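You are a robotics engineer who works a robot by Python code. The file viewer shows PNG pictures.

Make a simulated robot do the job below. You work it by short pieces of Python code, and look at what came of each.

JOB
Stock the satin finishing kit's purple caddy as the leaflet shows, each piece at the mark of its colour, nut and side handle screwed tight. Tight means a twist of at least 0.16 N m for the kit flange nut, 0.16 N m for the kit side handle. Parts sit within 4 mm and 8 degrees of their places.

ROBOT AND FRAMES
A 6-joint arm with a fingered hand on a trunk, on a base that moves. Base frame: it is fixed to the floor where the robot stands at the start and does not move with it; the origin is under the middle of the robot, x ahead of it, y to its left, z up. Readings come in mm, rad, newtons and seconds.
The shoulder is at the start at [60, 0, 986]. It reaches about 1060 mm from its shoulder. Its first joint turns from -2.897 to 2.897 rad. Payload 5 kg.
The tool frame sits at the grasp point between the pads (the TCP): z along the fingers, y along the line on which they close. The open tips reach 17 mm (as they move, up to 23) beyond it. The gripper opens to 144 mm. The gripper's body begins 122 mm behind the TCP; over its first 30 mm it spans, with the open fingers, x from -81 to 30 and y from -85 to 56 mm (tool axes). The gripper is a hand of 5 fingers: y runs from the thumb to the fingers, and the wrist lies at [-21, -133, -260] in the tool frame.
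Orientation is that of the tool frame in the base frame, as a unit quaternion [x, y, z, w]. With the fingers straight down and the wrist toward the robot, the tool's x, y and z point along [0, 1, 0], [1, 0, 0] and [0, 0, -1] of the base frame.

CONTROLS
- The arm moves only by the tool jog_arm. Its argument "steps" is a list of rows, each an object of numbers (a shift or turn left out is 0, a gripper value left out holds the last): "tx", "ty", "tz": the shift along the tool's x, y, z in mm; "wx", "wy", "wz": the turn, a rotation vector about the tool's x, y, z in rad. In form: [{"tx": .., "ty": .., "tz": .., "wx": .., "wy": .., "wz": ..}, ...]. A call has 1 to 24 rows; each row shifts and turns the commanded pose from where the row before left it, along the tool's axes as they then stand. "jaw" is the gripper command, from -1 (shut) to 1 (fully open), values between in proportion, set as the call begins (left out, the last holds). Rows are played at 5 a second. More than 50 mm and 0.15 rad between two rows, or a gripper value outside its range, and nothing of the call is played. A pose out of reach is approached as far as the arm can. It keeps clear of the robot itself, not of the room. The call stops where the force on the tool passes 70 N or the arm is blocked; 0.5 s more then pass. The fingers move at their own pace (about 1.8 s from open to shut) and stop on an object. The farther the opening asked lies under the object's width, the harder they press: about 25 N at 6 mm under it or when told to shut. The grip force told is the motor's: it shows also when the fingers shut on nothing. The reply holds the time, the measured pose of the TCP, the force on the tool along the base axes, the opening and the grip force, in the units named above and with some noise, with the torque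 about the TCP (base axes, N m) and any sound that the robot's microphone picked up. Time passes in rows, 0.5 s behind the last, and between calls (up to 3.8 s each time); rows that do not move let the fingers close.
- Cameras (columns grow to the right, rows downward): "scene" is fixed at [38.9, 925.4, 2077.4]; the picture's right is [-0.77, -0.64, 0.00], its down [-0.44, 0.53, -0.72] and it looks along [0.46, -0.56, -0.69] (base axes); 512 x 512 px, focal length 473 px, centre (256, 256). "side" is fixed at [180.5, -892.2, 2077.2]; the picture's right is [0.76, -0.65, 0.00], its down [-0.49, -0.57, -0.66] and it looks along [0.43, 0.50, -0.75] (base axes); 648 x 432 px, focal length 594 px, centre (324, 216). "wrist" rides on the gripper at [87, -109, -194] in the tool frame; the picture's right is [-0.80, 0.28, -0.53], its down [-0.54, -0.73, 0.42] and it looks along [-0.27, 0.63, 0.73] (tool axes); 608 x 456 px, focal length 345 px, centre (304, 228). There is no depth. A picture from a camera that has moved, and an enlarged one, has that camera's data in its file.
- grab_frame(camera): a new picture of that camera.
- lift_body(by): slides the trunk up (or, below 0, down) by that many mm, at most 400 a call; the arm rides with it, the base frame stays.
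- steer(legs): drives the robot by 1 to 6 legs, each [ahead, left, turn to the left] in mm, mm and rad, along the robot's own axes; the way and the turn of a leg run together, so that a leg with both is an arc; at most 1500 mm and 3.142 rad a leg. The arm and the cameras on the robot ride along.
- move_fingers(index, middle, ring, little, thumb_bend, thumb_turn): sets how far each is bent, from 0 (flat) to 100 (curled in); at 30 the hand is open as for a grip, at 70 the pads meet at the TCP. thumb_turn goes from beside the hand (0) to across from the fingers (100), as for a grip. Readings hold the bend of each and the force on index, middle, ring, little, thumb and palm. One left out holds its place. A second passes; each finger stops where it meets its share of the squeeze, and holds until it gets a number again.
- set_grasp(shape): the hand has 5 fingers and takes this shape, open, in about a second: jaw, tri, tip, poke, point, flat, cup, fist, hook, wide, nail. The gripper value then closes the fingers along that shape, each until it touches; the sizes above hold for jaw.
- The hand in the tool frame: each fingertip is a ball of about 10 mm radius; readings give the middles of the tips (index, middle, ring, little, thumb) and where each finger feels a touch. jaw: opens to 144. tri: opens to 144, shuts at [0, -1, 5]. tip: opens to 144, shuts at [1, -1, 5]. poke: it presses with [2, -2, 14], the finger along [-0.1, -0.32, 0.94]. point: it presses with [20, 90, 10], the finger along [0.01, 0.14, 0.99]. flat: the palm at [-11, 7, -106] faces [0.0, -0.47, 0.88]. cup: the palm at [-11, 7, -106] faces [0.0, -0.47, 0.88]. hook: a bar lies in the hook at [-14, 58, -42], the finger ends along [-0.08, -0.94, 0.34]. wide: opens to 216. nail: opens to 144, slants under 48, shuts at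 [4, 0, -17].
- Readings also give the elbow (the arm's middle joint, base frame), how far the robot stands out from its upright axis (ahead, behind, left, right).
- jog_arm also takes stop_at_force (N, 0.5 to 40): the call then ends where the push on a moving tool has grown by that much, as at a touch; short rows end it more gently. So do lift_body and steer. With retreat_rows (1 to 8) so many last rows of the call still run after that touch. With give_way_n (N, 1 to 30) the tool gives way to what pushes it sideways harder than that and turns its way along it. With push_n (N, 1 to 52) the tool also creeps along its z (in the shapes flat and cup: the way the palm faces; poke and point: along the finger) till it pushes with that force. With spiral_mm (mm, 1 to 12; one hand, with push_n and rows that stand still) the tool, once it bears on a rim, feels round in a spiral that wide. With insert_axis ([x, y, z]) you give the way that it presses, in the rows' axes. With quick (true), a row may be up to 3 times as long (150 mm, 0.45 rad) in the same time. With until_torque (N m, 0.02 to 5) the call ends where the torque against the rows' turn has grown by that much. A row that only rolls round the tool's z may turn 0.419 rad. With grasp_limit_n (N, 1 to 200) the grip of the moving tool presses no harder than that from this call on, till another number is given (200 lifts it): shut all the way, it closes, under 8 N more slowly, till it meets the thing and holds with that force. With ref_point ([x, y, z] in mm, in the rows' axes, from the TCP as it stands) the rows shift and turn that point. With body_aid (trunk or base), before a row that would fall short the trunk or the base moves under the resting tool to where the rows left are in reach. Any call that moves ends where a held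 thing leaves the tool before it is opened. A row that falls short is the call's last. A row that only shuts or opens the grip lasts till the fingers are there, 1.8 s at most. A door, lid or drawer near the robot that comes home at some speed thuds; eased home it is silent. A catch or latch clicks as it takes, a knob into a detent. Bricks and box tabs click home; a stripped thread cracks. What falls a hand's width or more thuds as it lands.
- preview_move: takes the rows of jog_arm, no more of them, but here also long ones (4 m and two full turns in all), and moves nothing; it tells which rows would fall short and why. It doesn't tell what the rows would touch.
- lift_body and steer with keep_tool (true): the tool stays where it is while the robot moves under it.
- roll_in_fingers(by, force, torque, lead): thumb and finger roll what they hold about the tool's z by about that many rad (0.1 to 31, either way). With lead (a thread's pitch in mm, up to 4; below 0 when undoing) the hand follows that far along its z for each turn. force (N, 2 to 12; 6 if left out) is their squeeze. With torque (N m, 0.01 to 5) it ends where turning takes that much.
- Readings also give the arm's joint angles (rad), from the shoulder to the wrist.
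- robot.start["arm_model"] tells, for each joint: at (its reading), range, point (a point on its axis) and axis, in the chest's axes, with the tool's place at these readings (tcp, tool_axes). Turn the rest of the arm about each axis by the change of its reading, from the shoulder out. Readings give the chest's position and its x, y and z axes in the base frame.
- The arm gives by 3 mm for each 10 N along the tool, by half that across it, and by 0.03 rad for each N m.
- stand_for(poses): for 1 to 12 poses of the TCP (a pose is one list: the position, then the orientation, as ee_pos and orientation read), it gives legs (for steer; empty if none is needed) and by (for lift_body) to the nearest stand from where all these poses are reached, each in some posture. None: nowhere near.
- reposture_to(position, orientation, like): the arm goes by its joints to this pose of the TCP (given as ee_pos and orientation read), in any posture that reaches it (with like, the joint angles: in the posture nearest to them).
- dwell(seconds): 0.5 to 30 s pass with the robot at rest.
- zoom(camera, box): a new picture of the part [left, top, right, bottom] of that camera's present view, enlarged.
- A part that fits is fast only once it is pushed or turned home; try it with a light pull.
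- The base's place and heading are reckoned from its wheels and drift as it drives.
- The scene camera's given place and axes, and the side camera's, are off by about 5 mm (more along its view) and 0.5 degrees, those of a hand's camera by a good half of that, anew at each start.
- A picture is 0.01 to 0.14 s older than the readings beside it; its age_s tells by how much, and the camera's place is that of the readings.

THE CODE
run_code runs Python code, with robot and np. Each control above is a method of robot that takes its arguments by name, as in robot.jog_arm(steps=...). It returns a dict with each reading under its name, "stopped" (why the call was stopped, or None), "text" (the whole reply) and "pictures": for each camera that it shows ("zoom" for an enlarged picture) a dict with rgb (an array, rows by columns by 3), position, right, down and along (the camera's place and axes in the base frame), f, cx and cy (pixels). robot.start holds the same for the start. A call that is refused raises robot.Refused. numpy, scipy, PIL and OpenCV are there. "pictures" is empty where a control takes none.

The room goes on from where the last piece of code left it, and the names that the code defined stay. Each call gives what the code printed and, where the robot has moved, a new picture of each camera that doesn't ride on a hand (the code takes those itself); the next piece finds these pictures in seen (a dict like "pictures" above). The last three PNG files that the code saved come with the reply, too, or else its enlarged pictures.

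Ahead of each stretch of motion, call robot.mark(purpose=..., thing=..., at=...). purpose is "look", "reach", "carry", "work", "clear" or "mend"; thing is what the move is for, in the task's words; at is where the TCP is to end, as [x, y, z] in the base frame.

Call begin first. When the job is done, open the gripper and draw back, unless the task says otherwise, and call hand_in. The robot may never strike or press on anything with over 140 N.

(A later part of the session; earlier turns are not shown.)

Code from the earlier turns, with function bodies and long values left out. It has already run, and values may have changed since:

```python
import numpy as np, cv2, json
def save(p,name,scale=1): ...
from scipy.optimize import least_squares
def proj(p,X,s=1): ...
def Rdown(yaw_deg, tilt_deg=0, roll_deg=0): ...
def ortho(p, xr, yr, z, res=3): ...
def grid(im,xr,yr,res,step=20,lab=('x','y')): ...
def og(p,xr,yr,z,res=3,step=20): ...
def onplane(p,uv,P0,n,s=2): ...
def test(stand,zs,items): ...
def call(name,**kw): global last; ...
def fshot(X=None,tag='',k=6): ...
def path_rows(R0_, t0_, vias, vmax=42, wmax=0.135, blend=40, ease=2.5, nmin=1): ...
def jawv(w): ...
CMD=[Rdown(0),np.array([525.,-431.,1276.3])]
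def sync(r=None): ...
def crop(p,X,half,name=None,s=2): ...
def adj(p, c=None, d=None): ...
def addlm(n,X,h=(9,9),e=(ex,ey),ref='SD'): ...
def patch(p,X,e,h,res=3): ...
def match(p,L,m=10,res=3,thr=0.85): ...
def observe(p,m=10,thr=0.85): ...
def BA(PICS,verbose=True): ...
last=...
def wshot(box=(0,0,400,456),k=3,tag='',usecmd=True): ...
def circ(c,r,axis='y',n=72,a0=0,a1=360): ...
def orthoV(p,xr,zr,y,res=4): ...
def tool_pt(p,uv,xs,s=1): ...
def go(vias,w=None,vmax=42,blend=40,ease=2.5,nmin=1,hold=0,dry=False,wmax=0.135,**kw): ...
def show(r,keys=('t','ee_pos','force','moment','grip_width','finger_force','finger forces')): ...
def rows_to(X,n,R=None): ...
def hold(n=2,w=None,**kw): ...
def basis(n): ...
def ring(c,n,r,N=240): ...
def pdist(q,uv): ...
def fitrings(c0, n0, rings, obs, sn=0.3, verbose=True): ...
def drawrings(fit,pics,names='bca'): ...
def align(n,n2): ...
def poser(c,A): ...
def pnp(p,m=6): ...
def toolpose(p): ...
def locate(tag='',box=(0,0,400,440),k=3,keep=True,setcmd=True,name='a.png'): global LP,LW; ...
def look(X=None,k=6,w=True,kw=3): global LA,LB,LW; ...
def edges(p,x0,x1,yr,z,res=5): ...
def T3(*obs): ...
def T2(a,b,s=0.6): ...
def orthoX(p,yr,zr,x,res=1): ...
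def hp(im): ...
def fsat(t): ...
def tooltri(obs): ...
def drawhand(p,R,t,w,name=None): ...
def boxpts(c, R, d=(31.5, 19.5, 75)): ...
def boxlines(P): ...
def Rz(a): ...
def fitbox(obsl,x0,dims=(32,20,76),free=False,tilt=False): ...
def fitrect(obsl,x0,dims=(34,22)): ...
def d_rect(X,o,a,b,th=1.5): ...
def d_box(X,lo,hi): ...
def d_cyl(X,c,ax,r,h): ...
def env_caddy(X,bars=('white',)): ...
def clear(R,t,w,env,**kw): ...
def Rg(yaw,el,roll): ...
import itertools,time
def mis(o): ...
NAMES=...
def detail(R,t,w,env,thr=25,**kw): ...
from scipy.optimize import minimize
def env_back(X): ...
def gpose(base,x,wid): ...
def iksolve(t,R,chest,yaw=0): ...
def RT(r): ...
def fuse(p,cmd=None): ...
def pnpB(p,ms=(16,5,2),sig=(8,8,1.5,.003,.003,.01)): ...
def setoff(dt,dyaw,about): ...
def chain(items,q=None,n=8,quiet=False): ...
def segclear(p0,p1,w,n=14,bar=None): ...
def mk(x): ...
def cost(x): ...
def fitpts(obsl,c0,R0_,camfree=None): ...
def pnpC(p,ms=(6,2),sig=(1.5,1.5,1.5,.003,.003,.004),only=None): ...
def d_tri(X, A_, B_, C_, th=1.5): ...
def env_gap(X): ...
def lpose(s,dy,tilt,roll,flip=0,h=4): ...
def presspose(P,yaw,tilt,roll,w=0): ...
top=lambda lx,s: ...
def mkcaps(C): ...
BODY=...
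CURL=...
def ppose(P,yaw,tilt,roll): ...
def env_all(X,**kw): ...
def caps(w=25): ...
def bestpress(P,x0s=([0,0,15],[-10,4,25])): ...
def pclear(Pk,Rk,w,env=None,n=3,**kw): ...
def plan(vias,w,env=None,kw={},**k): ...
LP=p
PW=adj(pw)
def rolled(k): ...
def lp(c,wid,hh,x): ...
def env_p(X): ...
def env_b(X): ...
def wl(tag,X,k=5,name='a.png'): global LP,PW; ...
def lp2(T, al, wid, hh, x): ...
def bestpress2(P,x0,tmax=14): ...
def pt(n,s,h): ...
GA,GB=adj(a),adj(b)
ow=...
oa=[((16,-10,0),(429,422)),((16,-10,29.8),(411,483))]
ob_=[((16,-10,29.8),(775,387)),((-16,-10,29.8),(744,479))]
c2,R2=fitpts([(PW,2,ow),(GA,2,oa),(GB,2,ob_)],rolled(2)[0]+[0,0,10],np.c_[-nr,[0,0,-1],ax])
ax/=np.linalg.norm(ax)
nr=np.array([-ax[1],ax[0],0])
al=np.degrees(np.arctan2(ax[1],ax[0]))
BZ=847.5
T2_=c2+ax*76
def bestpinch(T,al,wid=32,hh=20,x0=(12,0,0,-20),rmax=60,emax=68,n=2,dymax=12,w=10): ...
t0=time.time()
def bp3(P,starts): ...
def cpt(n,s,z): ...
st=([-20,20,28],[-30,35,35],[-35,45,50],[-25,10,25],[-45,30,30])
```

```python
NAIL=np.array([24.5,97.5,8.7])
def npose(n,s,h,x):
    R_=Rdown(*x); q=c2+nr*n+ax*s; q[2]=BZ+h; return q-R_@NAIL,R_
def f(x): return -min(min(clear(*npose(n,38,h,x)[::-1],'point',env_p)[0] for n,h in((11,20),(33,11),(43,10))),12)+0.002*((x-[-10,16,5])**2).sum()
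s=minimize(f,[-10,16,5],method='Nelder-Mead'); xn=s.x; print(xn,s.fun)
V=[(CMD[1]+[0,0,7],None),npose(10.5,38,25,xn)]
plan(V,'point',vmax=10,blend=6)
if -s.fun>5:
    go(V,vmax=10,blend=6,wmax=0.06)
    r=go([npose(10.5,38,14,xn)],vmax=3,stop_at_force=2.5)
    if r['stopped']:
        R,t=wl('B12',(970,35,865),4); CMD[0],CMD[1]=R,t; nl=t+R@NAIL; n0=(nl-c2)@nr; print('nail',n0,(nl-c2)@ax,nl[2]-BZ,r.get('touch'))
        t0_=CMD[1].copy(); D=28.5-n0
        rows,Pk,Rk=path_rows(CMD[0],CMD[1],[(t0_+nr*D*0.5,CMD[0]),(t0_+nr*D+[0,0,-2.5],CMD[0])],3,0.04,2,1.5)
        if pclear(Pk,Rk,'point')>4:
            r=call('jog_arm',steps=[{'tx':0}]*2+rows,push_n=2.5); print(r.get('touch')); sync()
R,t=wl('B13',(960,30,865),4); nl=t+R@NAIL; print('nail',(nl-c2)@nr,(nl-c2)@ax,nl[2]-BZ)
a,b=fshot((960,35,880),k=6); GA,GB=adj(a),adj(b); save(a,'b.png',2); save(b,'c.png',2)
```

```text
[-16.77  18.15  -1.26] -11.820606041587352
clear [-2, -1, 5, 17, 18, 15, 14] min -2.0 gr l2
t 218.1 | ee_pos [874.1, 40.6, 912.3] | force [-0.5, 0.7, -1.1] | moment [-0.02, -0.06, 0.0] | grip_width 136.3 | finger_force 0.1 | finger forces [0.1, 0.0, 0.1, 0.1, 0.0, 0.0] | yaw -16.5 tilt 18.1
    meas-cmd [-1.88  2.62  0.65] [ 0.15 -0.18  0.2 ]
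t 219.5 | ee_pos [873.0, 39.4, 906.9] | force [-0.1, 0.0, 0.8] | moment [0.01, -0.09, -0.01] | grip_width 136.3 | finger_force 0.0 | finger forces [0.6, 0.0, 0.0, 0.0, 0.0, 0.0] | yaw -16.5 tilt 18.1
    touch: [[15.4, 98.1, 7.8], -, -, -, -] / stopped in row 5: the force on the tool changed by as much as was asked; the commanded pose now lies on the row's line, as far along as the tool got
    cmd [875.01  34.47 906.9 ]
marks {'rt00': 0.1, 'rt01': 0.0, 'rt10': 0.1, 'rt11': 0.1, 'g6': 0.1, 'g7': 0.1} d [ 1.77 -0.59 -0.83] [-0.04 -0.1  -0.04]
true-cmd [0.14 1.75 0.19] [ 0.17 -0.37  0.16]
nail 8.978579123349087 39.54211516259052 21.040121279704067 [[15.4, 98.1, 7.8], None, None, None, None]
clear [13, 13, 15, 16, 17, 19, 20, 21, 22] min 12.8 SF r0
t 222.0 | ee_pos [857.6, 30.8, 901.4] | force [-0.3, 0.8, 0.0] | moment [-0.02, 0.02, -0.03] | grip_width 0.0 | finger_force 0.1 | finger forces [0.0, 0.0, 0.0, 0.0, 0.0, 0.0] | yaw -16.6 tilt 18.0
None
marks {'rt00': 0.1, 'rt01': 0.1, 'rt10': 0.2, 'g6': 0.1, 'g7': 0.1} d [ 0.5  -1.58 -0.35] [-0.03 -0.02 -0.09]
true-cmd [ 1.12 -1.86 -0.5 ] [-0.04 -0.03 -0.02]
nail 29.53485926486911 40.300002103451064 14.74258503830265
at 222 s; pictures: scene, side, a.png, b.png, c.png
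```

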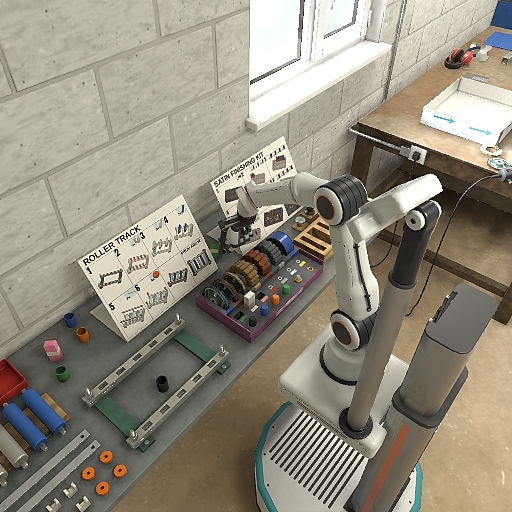

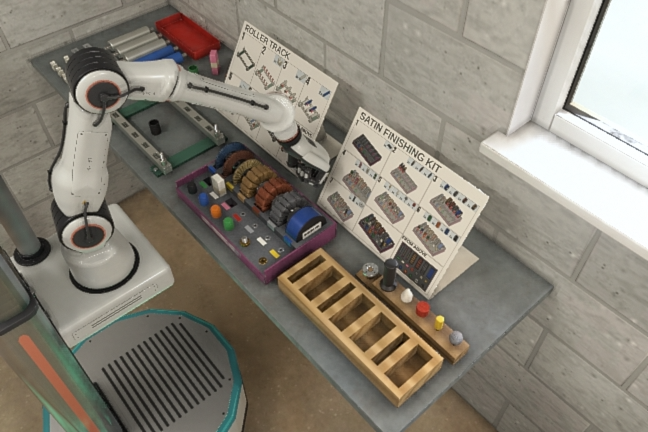

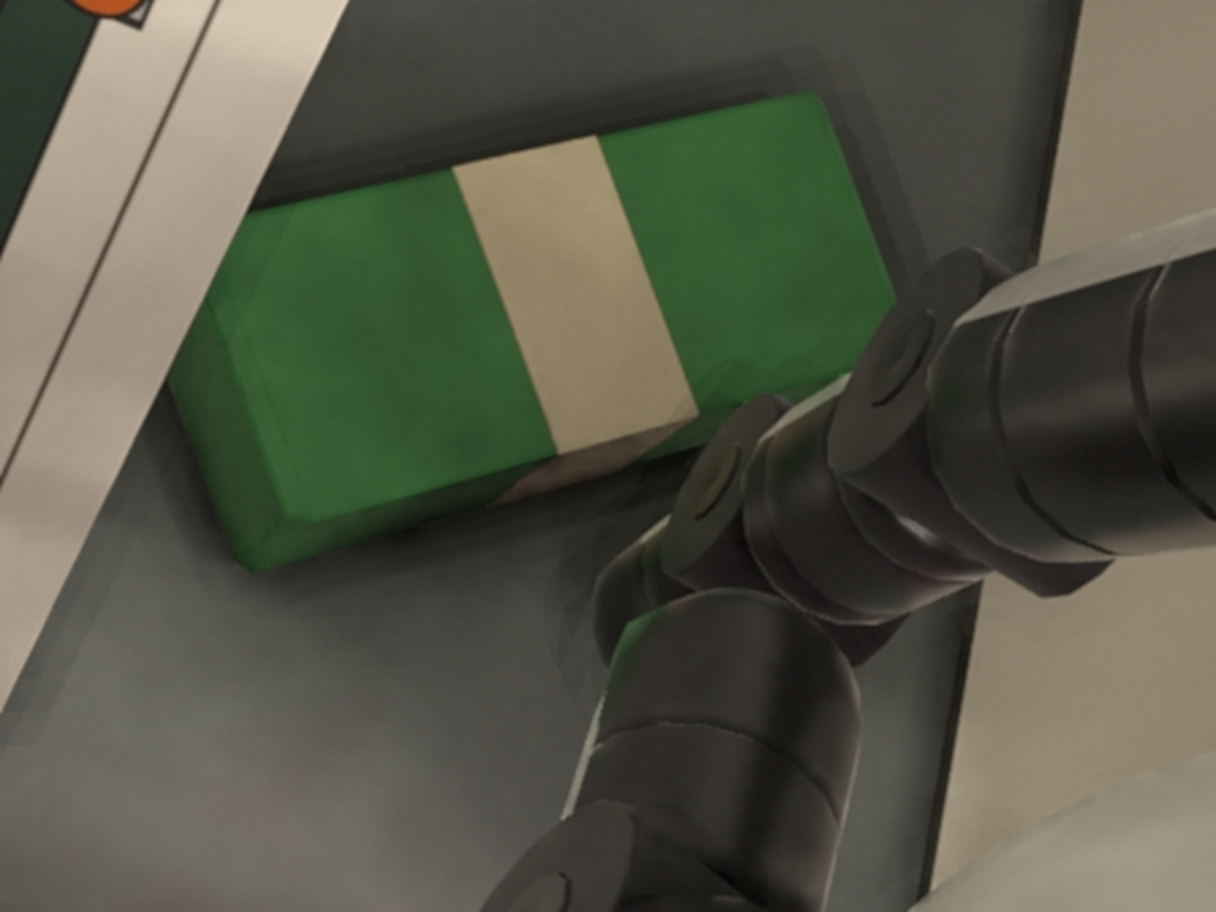

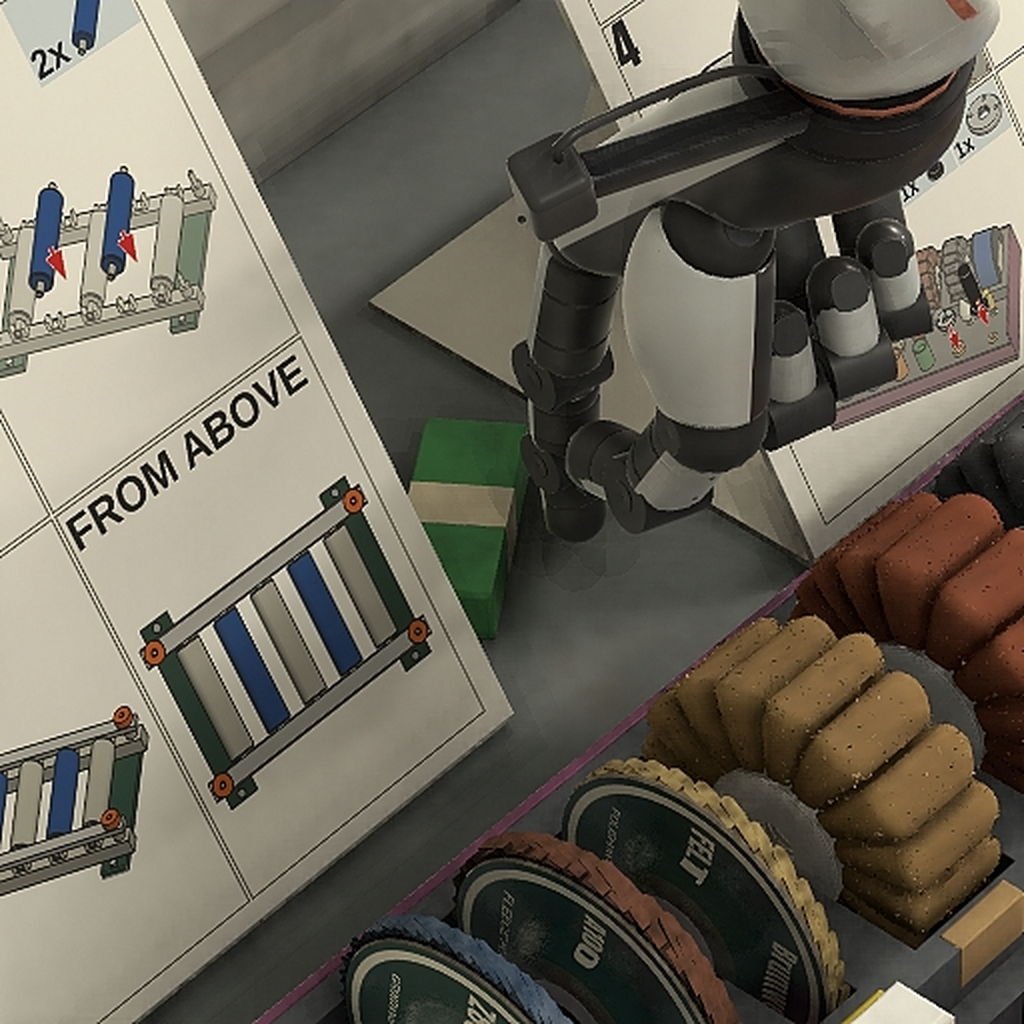

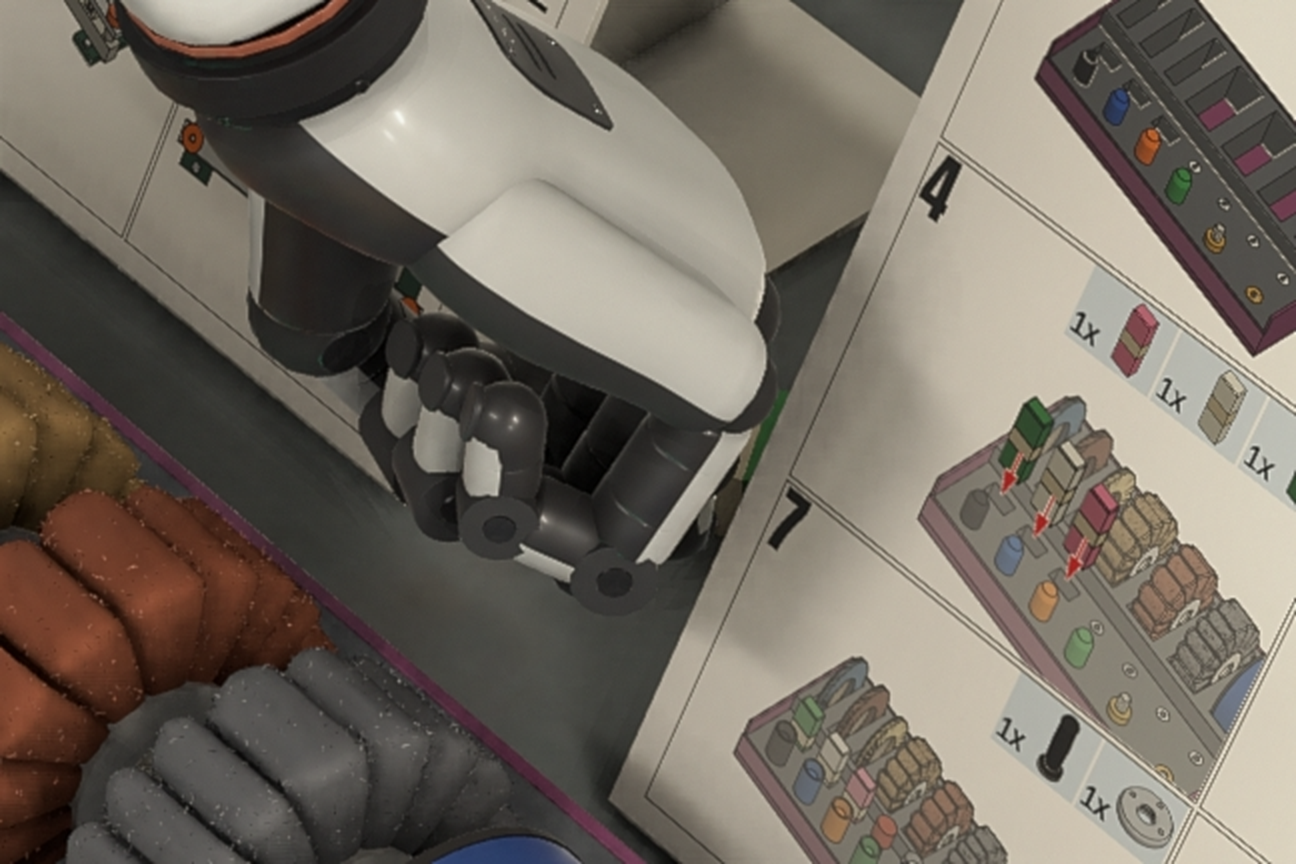

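```python
CMD[0],CMD[1]=toolpose(LP)
V=[(CMD[1]+[0,6,26],Rdown(-12,14,6))]
if plan(V,'point',vmax=16)>5:
    go(V,vmax=16)
    r=call('move_fingers',index=12); print(r['fingertips'],r['bend'])
R,t=wl('B14',(975,40,875),3); print('tip',t+R@np.array(last['fingertips'][0]))
a,b=fshot((950,35,910),k=6); GA,GB=adj(a),adj(b); drawhand(GA,R,t,'point','b.png'); drawhand(GB,R,t,'point','c.png')
```

```text
clear [21, 27, 33] min 21.4 SF r0
t 222.8 | ee_pos [858.2, 34.6, 930.4] | force [-0.8, -0.3, 0.2] | moment [-0.03, -0.03, -0.01] | grip_width 0.0 | finger_force 0.1 | finger forces [0.1, 0.0, 0.0, 0.0, 0.0, 0.1] | yaw -11.8 tilt 15.4
    meas-cmd [-0.52 -0.34  3.5 ] [-0.11  0.29  0.2 ]
t 224.5 | ee_pos [858.8, 35.0, 929.2] | force [0.9, 0.4, -0.2] | moment [-0.02, 0.02, 0.03] | grip_width 63.8 | finger_force 0.0 | finger forces [0.0, 0.0, 0.0, 0.0, 0.0, 0.0] | yaw -11.8 tilt 15.5
    mean force: [0.04, 0.02, -0.06]
[[12.7, 118.3, -16.4], [-14.1, -10.1, -82.8], [-35.4, -13.6, -89.3], [-52.2, -14.0, -94.8], [25.4, 44.3, -38.4]] [11.0, 100.0, 100.0, 100.0, 99.0, 87.0]
marks {'rt00': 0.1, 'rt01': 0.0, 'rt10': 0.1, 'rt11': 0.0, 'g0': 0.1, 'g1': 0.1, 'g6': 0.3, 'g7': 0.2} d [ 1.14 -1.52 -0.89] [-0.04 -0.08 -0.19]
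true-cmd [ 1.26 -1.27  1.63] [ 0.03  0.26 -0.02]
tip [977.66  16.07 916.47]
at 224 s; pictures: scene, side, a.png, b.png, c.png
```

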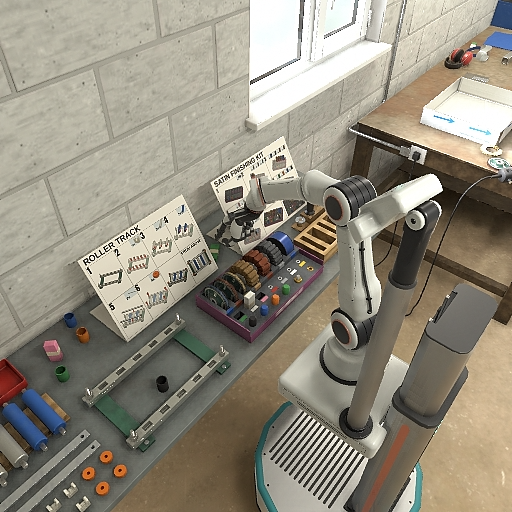

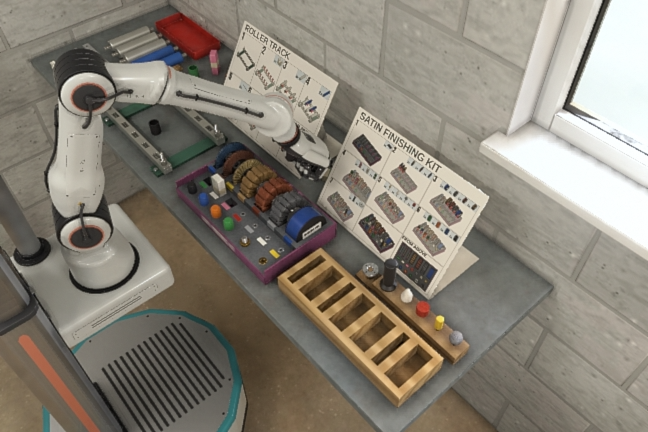

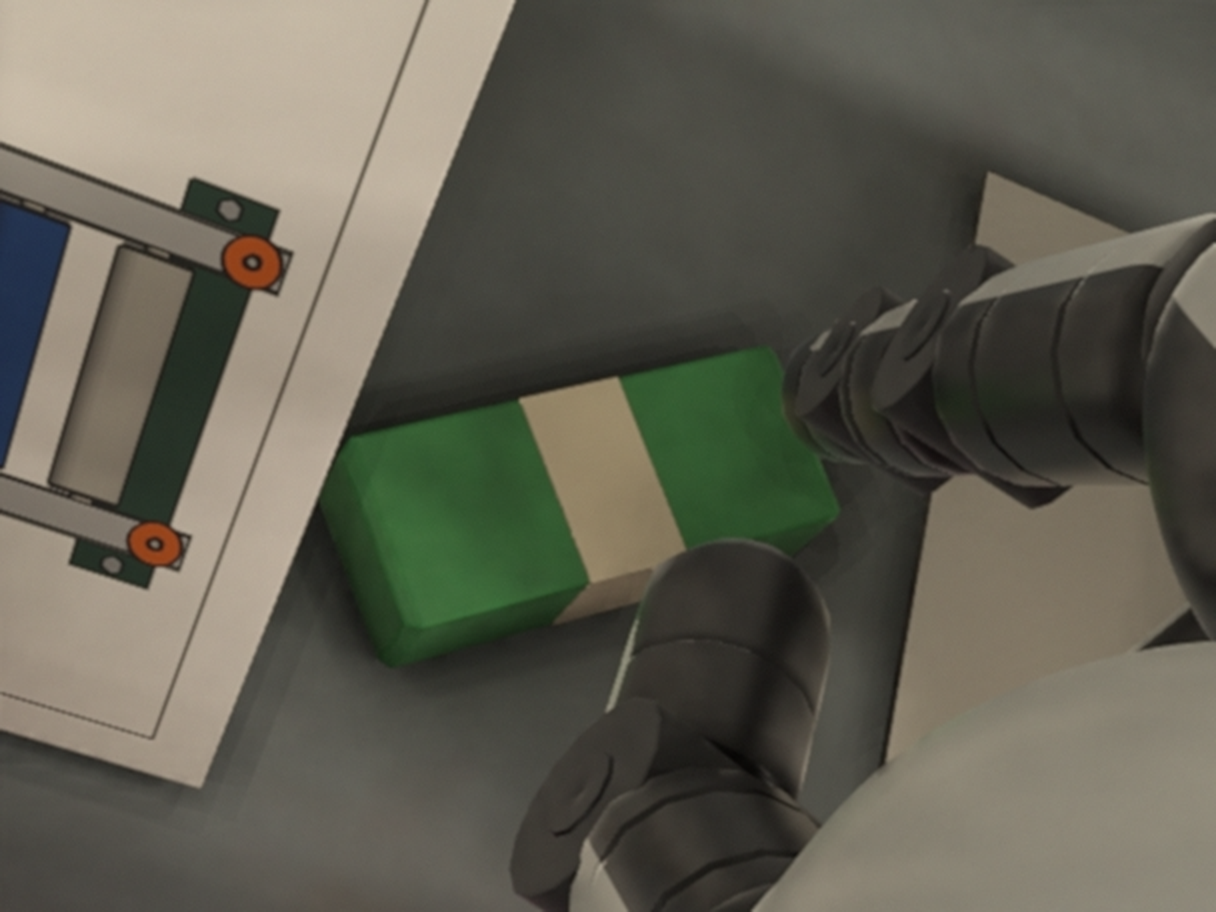

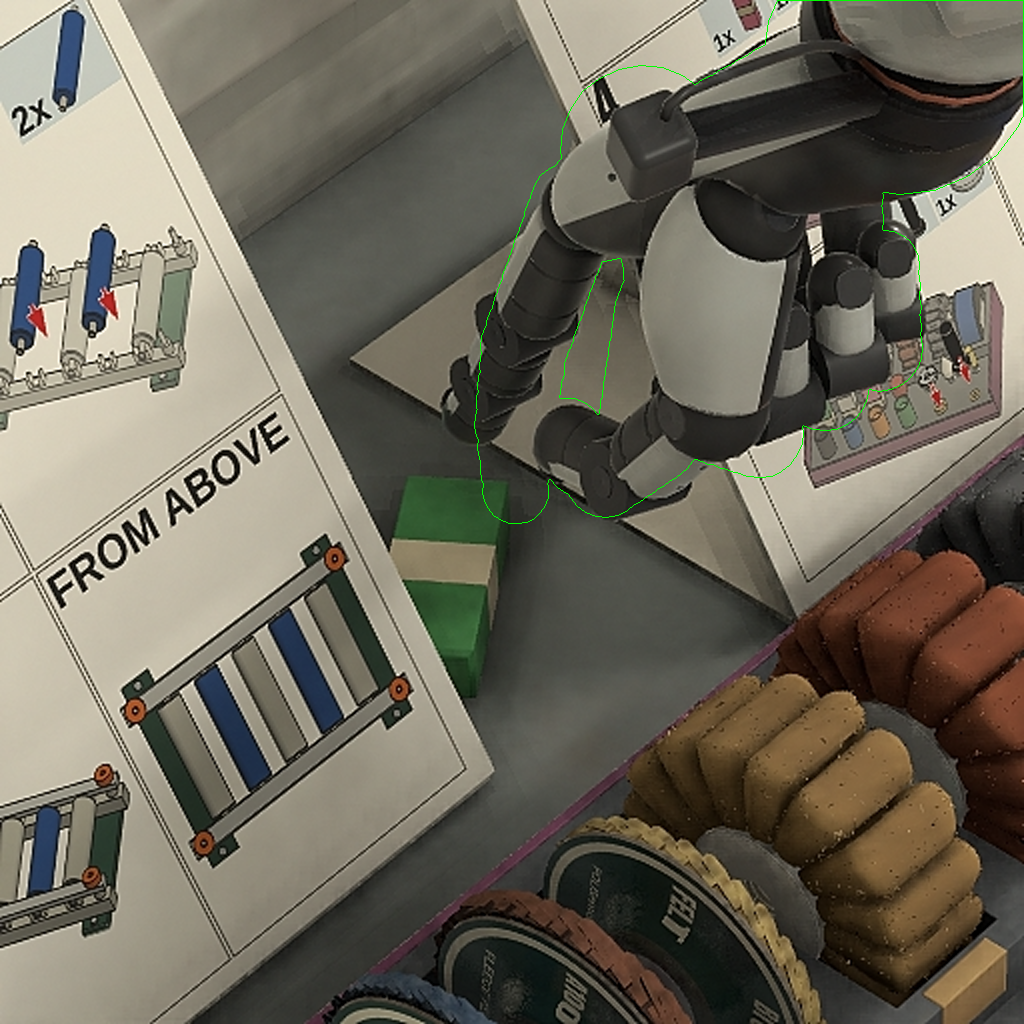

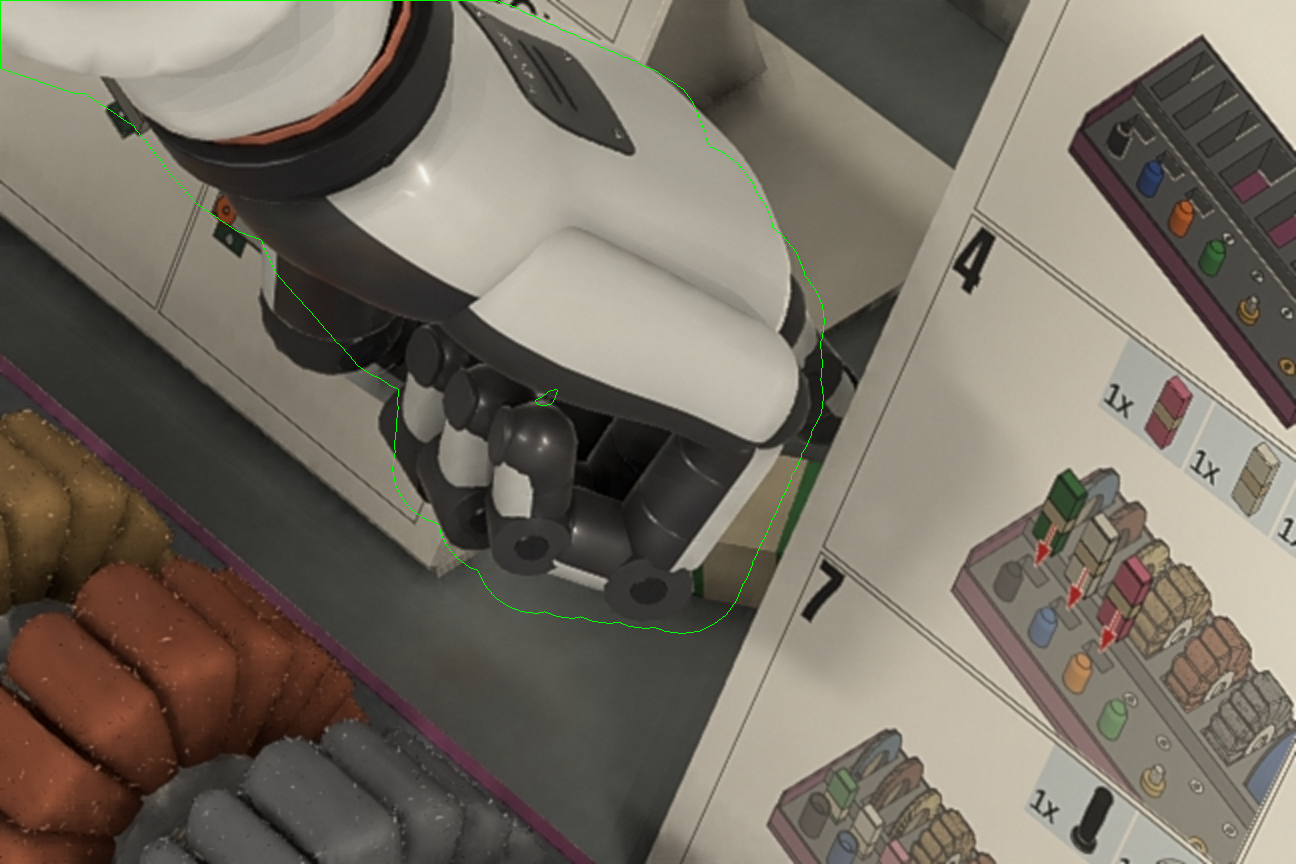

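```python
CMD[0],CMD[1]=toolpose(LP)
ow=[((16,-10,0),(773,347)),((-16,-10,0),(841,512)),((16,-10,29.8),(620,377)),((16,-10,47.7),(519,400)),((-16,-10,47.7),(590,583)),((-16,-10,76),(418,627)),((-16,10,76),(400,666))]
oa=[((16,-10,0),(407,477)),((-16,-10,0),(508,481)),((-16,-10,29.8),(496,545)),((-16,-10,47.7),(489,585))]
c2,R2=fitpts([(PW,2,ow),(GA,2,oa)],c2,R2); ax=R2[:,2].copy(); ax[2]=0; ax/=np.linalg.norm(ax); nr=np.array([-ax[1],ax[0],0]); al=np.degrees(np.arctan2(ax[1],ax[0])); print(al,c2+ax*76)
_c2=caps
def caps(w=25):
    if w=='long':
        return mkcaps([((12.7,118.3,-16.4),(13,106,-37),10,12),((13,106,-37),(14,86,-62),12,13),((14,86,-62),(16,44,-109),13,13),
          ((25.4,44.3,-38.4),(25,27,-31),12,12),((25,27,-31),(22,0,-54),12,15),((22,0,-54),(16,-24,-95),17,25),((16,-24,-95),(10,-38,-125),25,20)]+CURL+BODY)
    return _c2(w)
TL=np.array([12.7,118.3,-16.4])
def lpose_(C,x): R_=Rdown(*x); return np.array(C,float)-R_@TL,R_
def bl(C,x0,cap=14):
    def f(x): t_,R_=lpose_(C,x); return -min(clear(R_,t_,'long',env_p)[0],cap)+0.002*((x-x0)**2).sum()
    s=minimize(f,x0,method='Nelder-Mead',options=dict(initial_simplex=np.array(x0)+np.random.randn(4,3)*5,maxfev=300)); t_,R_=lpose_(C,s.x); c=clear(R_,t_,'long',env_p); return s.x,round(float(c[0]),1),c[1],NAMES[c[2]]
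def cc(n,s,z): q=c2+nr*n+ax*s; q[2]=z; return q
for n_,z in((-31,864),(-10,864),(10,864),(30,864)): print(cc(n_,43,z).round(),bl(cc(n_,43,z),np.array([-5,22,8.])))
def simpush(C0,path,mu=1.0,cfric=33):
    # quasi-static push of the flat bar by a 10 mm ball; state: centre, azimuth
    c=(c2+ax*38.5)[:2].copy(); th=np.radians(al); p=np.array(C0[:2],float); out=[]
    for q in path:
        q=np.array(q[:2],float); N=int(np.linalg.norm(q-p)/0.2)+1; dv=(q-p)/N
        for i in range(N):
            p=p+dv; a_=np.array([np.cos(th),np.sin(th)]); n_=np.array([-a_[1],a_[0]]); loc=np.array([(p-c)@n_,(p-c)@a_])
            pen=loc[0]+26
            if pen<=0: continue
            r=np.array([-16,loc[1]]); J=np.array([-r[1],r[0]])*-1  # (n,a) is a left-handed pair
            M=np.eye(2)+np.outer(J,J)/cfric**2; v=np.array([pen,dv@a_]); f=np.linalg.solve(M,v)
            if abs(f[1])>mu*f[0]: f=np.array([1,mu*np.sign(f[1])]); f=f*pen/(M@f)[0]
            c=c+f[0]*n_+f[1]*a_; th+=(J@f)/cfric**2
        out.append((c.round(0).tolist(),round(np.degrees(th)),(c+38.5*np.array([np.cos(th),np.sin(th)])).round(0).tolist()))
    return out
for s_ in(34,38,42,46):
    for dirn in(200,207,214):
        C0=cc(-31,s_,864); d=np.array([np.cos(np.radians(dirn)),np.sin(np.radians(dirn)),0]); print(s_,dirn,simpush(C0,[C0+d*33,C0+d*62]))
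```

```text
[998.    5.7 856.9] [[0.82, 0.572, -0.021], [-0.008, -0.025, -1.0], [-0.573, 0.82, -0.016]] res [-0.4 -0.5  0.1  0.2 -0.5  0.3 -0.   0.1  0.1 -0.3  1.2 -0.2 -0.6  0.4  0.5 -0.6  0.4 -0.2 -0.2  0.3 -0.6  0.3]
124.93338483253305 [954.45  68.02 856.9 ]
[999.  59. 864.] (array([-8.31, 14.5 , 18.74]), 1.5, 'RT', 'th0')
[982.  47. 864.] (array([-8.97, 18.34,  6.26]), 14.0, 'SF', 'r0')
[965.  35. 864.] (array([-4.96, 22.59,  7.85]), 14.0, 'SF', 'r0')
[949.  24. 864.] (array([-2.9 , 29.44,  6.58]), 14.0, 're', 'm1')
34 200 [([950.0, 27.0], 126, [927.0, 58.0]), ([923.0, 17.0], 128, [899.0, 47.0])]
34 207 [([951.0, 25.0], 123, [930.0, 57.0]), ([925.0, 13.0], 121, [905.0, 46.0])]
34 214 [([952.0, 23.0], 120, [933.0, 56.0]), ([928.0, 9.0], 114, [912.0, 44.0])]
38 200 [([951.0, 26.0], 131, [926.0, 55.0]), ([925.0, 15.0], 139, [896.0, 40.0])]
38 207 [([952.0, 24.0], 128, [928.0, 54.0]), ([926.0, 10.0], 132, [901.0, 39.0])]
38 214 [([953.0, 22.0], 125, [931.0, 53.0]), ([929.0, 6.0], 125, [907.0, 37.0])]
42 200 [([952.0, 26.0], 136, [925.0, 53.0]), ([928.0, 14.0], 148, [895.0, 34.0])]
42 207 [([953.0, 23.0], 133, [927.0, 51.0]), ([929.0, 8.0], 142, [899.0, 32.0])]
42 214 [([954.0, 21.0], 130, [929.0, 50.0]), ([931.0, 3.0], 135, [903.0, 30.0])]
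46 200 [([954.0, 26.0], 140, [925.0, 51.0]), ([931.0, 15.0], 156, [896.0, 30.0])]
46 207 [([954.0, 23.0], 137, [926.0, 49.0]), ([933.0, 8.0], 152, [899.0, 27.0])]
46 214 [([955.0, 20.0], 135, [928.0, 48.0]), ([934.0, 3.0], 146, [902.0, 25.0])]
at 224 s; pictures: none, as the robot has not moved
```

```python
def bl2(C,starts,cap=10,reg=0.0004):
    res=[]
    for x0 in starts:
        def f(x): t_,R_=lpose_(C,x); return -min(clear(R_,t_,'long',env_p)[0],cap)+reg*((x-np.array([-5,20,8]))**2).sum()
        s=minimize(f,x0,method='Nelder-Mead',options=dict(initial_simplex=np.array(x0)+np.random.randn(4,3)*6,maxfev=300)); t_,R_=lpose_(C,s.x); c=clear(R_,t_,'long',env_p); res.append((round(float(c[0]),1),s.x.round(1).tolist(),c[1],NAMES[c[2]]))
    return sorted(res,reverse=True)[:3]
st=([-8,14,18],[-25,25,22],[-35,40,35],[-15,0,12],[-25,5,15],[5,5,10],[-45,35,20],[-20,35,35])
for s_,n_,z in((40,-29,866),(40,-28,869),(35,-28,868),(46,-28,868)): print(cc(n_,s_,z).round(),bl2(cc(n_,s_,z),st))
```

```text
[999.  55. 866.] [(3.3, [-11.3, 10.8, 23.4], 'SF', 'l0'), (3.3, [-11.3, 10.8, 23.4], 'RT', 'th0'), (3.3, [-22.6, 31.0, 44.8], 'RT', 'th0')]
[998.  55. 869.] [(6.1, [-23.8, 35.2, 50.0], 'back', 'l1'), (5.8, [-23.5, 33.9, 48.1], 'RT', 'th0'), (5.0, [-10.9, 12.0, 21.5], 'RT', 'th0')]
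[1001.   50.  868.] [(6.3, [-28.7, 39.6, 58.1], 'gr', 'palmL'), (6.3, [-28.7, 39.6, 58.1], 'SF', 'm0'), (4.1, [-13.5, 11.0, 23.2], 'SF', 'r0')]
[995.  59. 868.] [(7.1, [-24.6, 45.0, 61.3], 'back', 'l1'), (7.1, [-24.6, 45.0, 61.3], 'RT', 'th0'), (5.8, [-8.3, 13.0, 20.3], 'RT', 'th0')]
at 224 s; pictures: none, as the robot has not moved
```

```python
CURL0=list(CURL)
CT=[((-14,48,-105),(-13,30,-38),13,14),((-13,30,-38),(-12,-3,-48),14,13),((-12,-3,-48),(-14,-10,-83),13,10),
    ((-44,44,-108),(-38,30,-45),13,14),((-38,30,-45),(-35,-4,-54),14,13),((-35,-4,-54),(-35,-14,-89),13,10),
    ((-69,30,-112),(-60,23,-54),12,14),((-60,23,-54),(-53,-6,-58),14,12),((-53,-6,-58),(-52,-14,-95),12,10)]
def caps(w=25):
    if w=='long':
        return mkcaps([((12.7,118.3,-16.4),(13,106,-37),10,12),((13,106,-37),(14,86,-62),12,13),((14,86,-62),(16,44,-109),13,13),
          ((25.4,44.3,-38.4),(25,27,-31),12,12),((25,27,-31),(22,0,-54),12,15),((22,0,-54),(16,-24,-95),17,25),((16,-24,-95),(10,-38,-125),25,20)]+CT+BODY)
    return _c2(w)
HC={}
C0=cc(-29,43,867.5); rs=bl2(C0,st[:1]+([-9,12,22],)); print(rs); xs=np.array(rs[0][1])
d=np.array([np.cos(np.radians(201)),np.sin(np.radians(201)),0]); C1=C0+d*31; C1[2]=864.5; x1,c_,_,_=bl(C1,np.array([-6,18,10.])); print(x1,c_)
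V=[lpose_(C0+[-6,-8,24],xs+[0,2,-4]),lpose_(C0+[0,0,14],xs),lpose_(C0,xs)]
if plan(V,'long',env_p,vmax=12,blend=5)>4.5:
    go(V,vmax=12,blend=5,wmax=0.08)
    R,t=wl('B15',(985,45,870),3); tp=t+R@np.array(last['fingertips'][0]); print('tip',tp,(tp-c2)@nr,(tp-c2)@ax,last['finger forces']); CMD[0],CMD[1]=R,t
    V=[lpose_(C0+d*10+[0,0,-1.5],xs*0.75+x1*0.25),lpose_(C1,x1)]
    if (tp-c2)@nr<-24 and abs(tp[2]-867.5)<3.5 and max(last['finger forces'])<1 and plan(V,'long',env_p,vmax=6,blend=3,wmax=0.05)>3:
        go(V,vmax=6,blend=3,wmax=0.05)
        R,t=wl('B16',(955,28,870),3); tp=t+R@np.array(last['fingertips'][0]); print('tip',tp)
a,b=fshot((950,35,890),k=6); GA,GB=adj(a),adj(b); save(a,'b.png',2); save(b,'c.png',2)
```

```text
[(5.8, [1.3, 12.5, -4.8], 'RT', 'th0'), (5.7, [-4.6, 12.2, 12.1], 'RT', 'th0')]
[-5.05 20.27  8.86] 14.0
clear [30, 34, 31, 26, 14, 9, 6, 6, 6] min 5.7 RT idx2
t 226.9 | ee_pos [875.0, 46.9, 877.3] | force [-0.3, 0.2, -0.2] | moment [-0.01, -0.03, 0.01] | grip_width 63.2 | finger_force 0.1 | finger forces [0.2, 0.0, 0.0, 0.1, 0.0, 0.0] | yaw 1.6 tilt 13.6
    meas-cmd [-4.63  2.54 -0.89] [0.08 0.25 0.24]
marks {'rt00': 0.1, 'rt01': 0.1, 'rt10': 0.2, 'g7': 0.2} d [ 1.03 -0.63 -0.74] [ 0.02 -0.01 -0.09]
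true-cmd [-2.26  1.6  -1.4 ] [0.07 0.23 0.25]
tip [994.01  61.21 864.84] -28.53359833524651 47.75850825201659 [0.2, 0.0, 0.0, 0.1, 0.0, 0.0]
clear [4, 5, 9, 11, 14, 15, 14, 15, 15, 14] min 3.8 RT idx2
t 229.1 | ee_pos [849.6, 50.5, 888.0] | force [-0.5, 0.5, 0.3] | moment [0.03, -0.03, 0.02] | grip_width 62.4 | finger_force 0.1 | finger forces [0.2, 0.1, 0.0, 0.1, 0.0, 0.1] | yaw -4.9 tilt 22.0
    meas-cmd [-1.85  0.21 -0.45] [-0.08 -0.03  0.17]
marks {'rt00': 0.1, 'rt01': 0.1, 'rt10': 0.2, 'g6': 0.1, 'g7': 0.1} d [ 2.26 -0.97 -0.79] [-0.01 -0.07 -0.06]
true-cmd [ 0.81 -0.96 -0.55] [-0.08 -0.16  0.1 ]
tip [966.14  46.3  863.48]
at 229 s; pictures: scene, side, a.png, b.png, c.png
```

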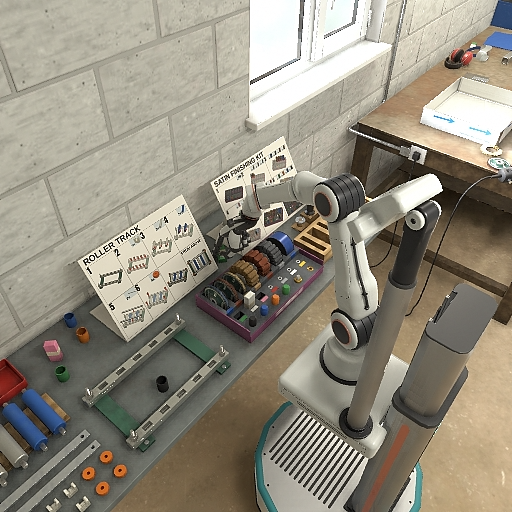

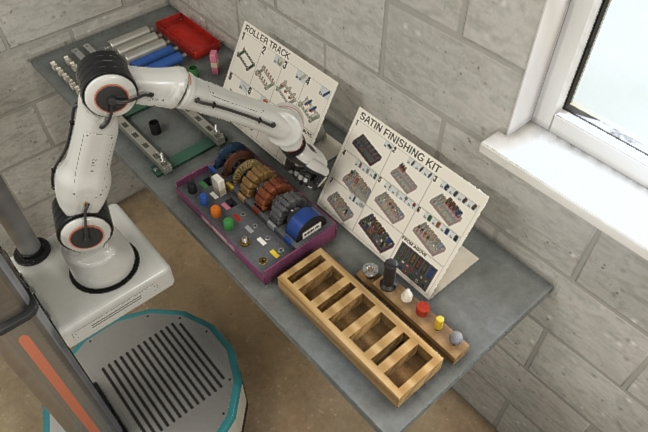

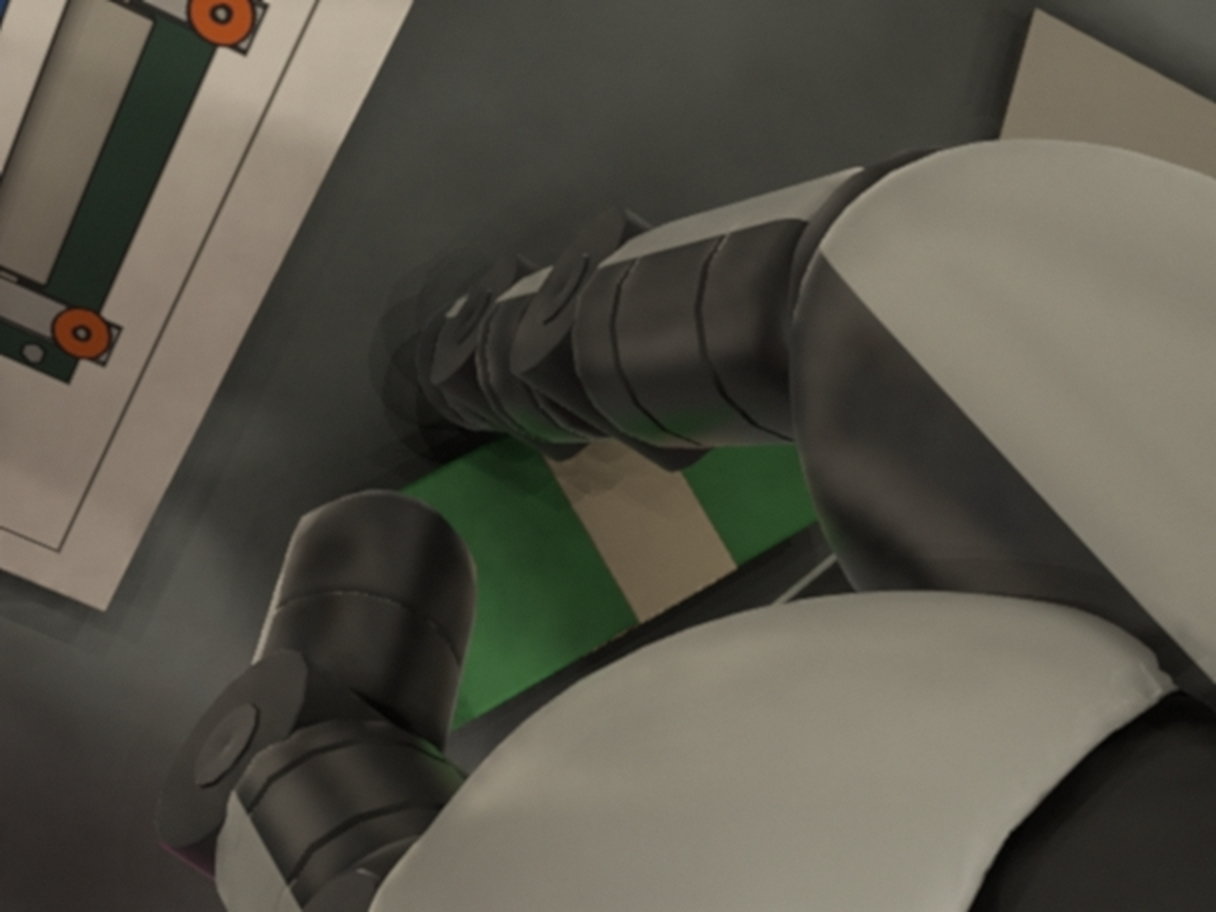

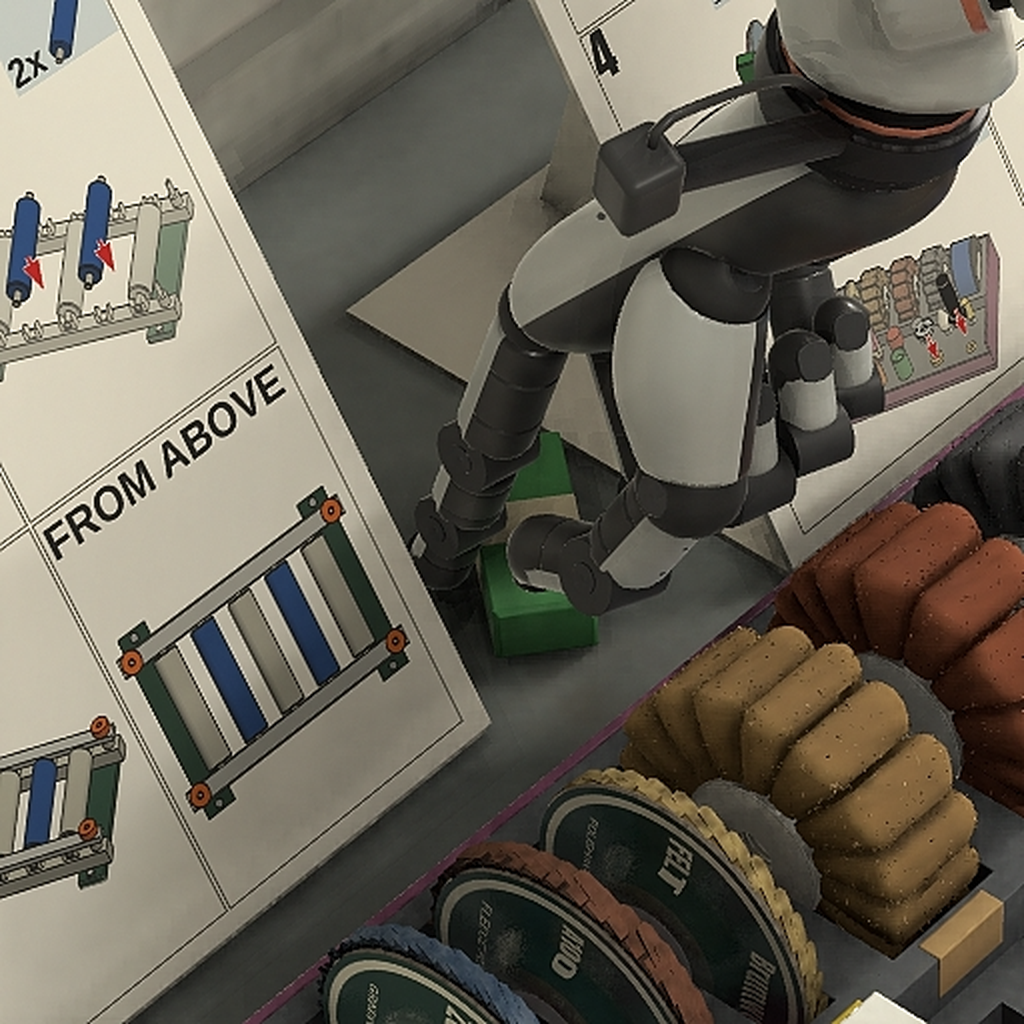

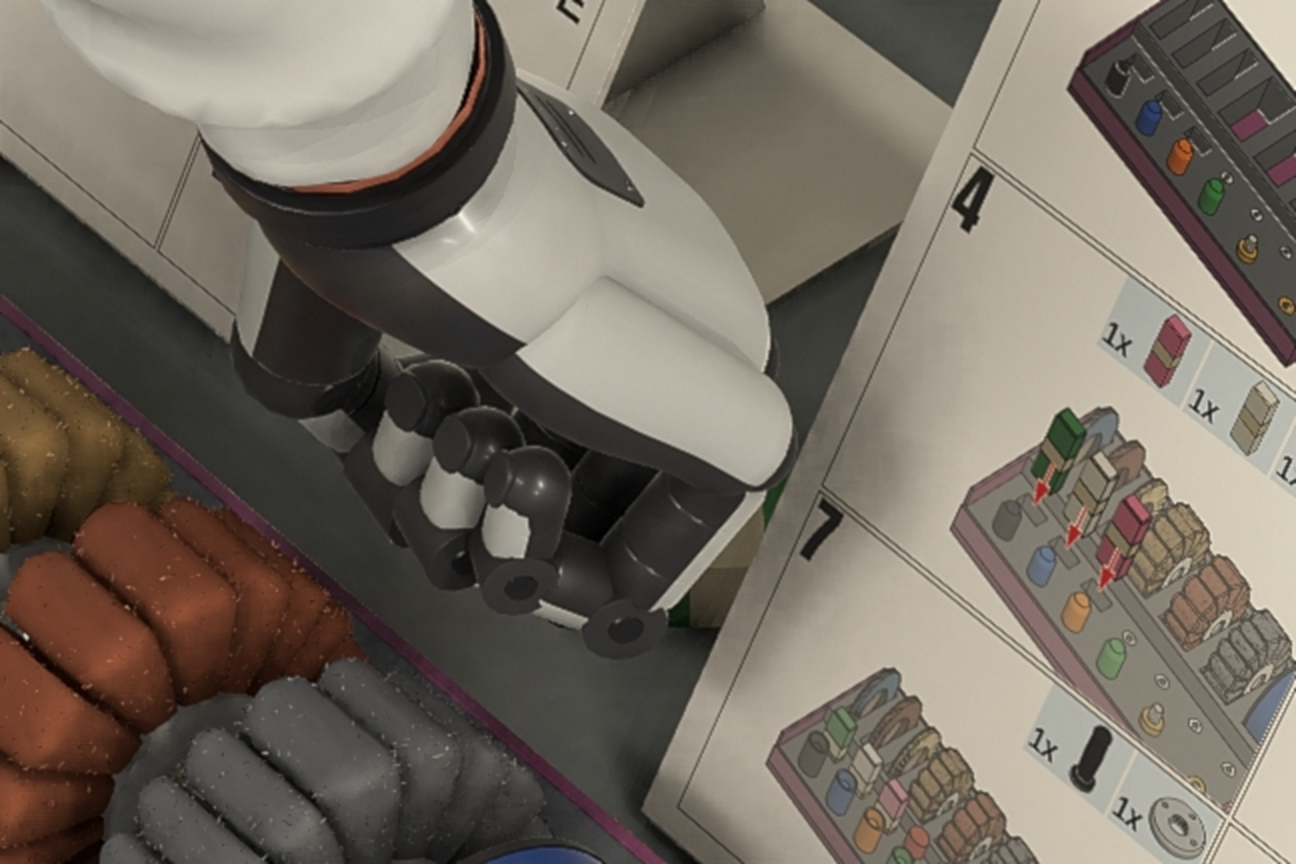

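```python
CMD[0],CMD[1]=toolpose(LP)
def fitflat(obsl,c0,al0,z=857.2):
    def mk(x):
        a_=np.array([np.cos(np.radians(x[2])),np.sin(np.radians(x[2])),0]); n_=np.array([-a_[1],a_[0],0]); return np.array([x[0],x[1],x[3]]),np.c_[-n_,[0,0,-1],a_]
    def f(x):
        c,R=mk(x); r=[]
        for p,sc,ob in obsl:
            for loc,uv in ob:
                X=c+R@np.array(loc,float); r+=list((proj(p,X,sc)-uv)/sc*((X-p['position'])@p['along'])/p['f'])
        return np.r_[r,0.3*(x[3]-z)]
    s=least_squares(f,[c0[0],c0[1],al0,z]); print(s.x.round(1),s.fun.round(1)); return mk(s.x)
c2,R2=fitflat([(PW,2,[((-16,-10,29.8),(739,567)),((-16,-10,47.7),(640,623))]),(GA,2,[((-16,-10,0),(556,432)),((-16,-10,29.8),(570,493)),((16,-10,47.7),(480,546)),((16,10,76),(497,655)),((-16,10,76),(599,643))])],c2,135)
ax=R2[:,2].copy(); nr=np.array([-ax[1],ax[0],0]); al=np.degrees(np.arctan2(ax[1],ax[0])); print(al,c2+ax*77)
tp=CMD[1]+CMD[0]@TL; print('tip local',(tp-c2)@nr,(tp-c2)@ax)
for dirn in(180,187,194,201):
    d=np.array([np.cos(np.radians(dirn)),np.sin(np.radians(dirn)),0]); print(dirn,simpush(tp,[tp+d*20,tp+d*28,tp+d*35]))
for T,al_ in(((895,35),155),((900,33),155),((893,33),165),((898,30),165),((902,34),150)):
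    print(T,al_,bestpinch(T,al_,x0=(14,0,0,-33),rmax=-33,emax=20,n=3),bestpinch(T,al_,x0=(14,0,0,-22),rmax=-20,emax=20,n=2))
```

```text
[982.9  -1.3 142.3 857.6] [-0.3 -0.4  0.2 -0.2  0.2 -0.5  0.7  0.3 -0.3  0.3 -0.2  0.5  0.2 -0.3  0.1]
142.25749972193313 [922.03  45.78 857.62]
tip local -28.69716178632652 39.74943117322232
180 [([942.0, 20.0], 151, [908.0, 39.0]), ([937.0, 19.0], 155, [903.0, 35.0]), ([934.0, 17.0], 158, [899.0, 32.0])]
187 [([939.0, 19.0], 152, [905.0, 37.0]), ([934.0, 17.0], 156, [899.0, 33.0]), ([930.0, 15.0], 159, [894.0, 29.0])]
194 [([939.0, 17.0], 151, [905.0, 36.0]), ([932.0, 15.0], 156, [897.0, 31.0]), ([927.0, 13.0], 159, [891.0, 26.0])]
201 [([939.0, 15.0], 150, [905.0, 34.0]), ([932.0, 12.0], 154, [898.0, 29.0]), ([927.0, 9.0], 158, [891.0, 24.0])]
(895, 35) 155 (array([ 20. ,  12. ,   5.8, -33. ]), -5.2, 're', 'th2') (array([ 10.8,  12. ,  -1.1, -20. ]), 8.9, 'gr', 'th2')
(900, 33) 155 (array([ 20.,  12.,   6., -33.]), -0.7, 're', 'th2') (array([  8. ,  12. ,  -2.9, -20. ]), 8.1, 'RT', 'idx1')
(893, 33) 165 (array([ 20. ,  11.1,   4.7, -33. ]), 0.7, 'ta', 'palmI') (array([  8. ,  10.4,   3.7, -20. ]), 12.0, 're', 'th2')
(898, 30) 165 (array([ 20. ,  10.3,   1.5, -33. ]), 1.4, 'SF', 'th0') (array([  8. ,   4.3,   1.8, -21.8]), 9.5, 'SF', 'th0')
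(902, 34) 150 (array([ 20. ,  12. ,   6. , -32.9]), -1.2, 're', 'th2') (array([ 16.,   8.,  -6., -20.]), 5.6, 'RT', 'idx1')
at 229 s; pictures: none, as the robot has not moved
```

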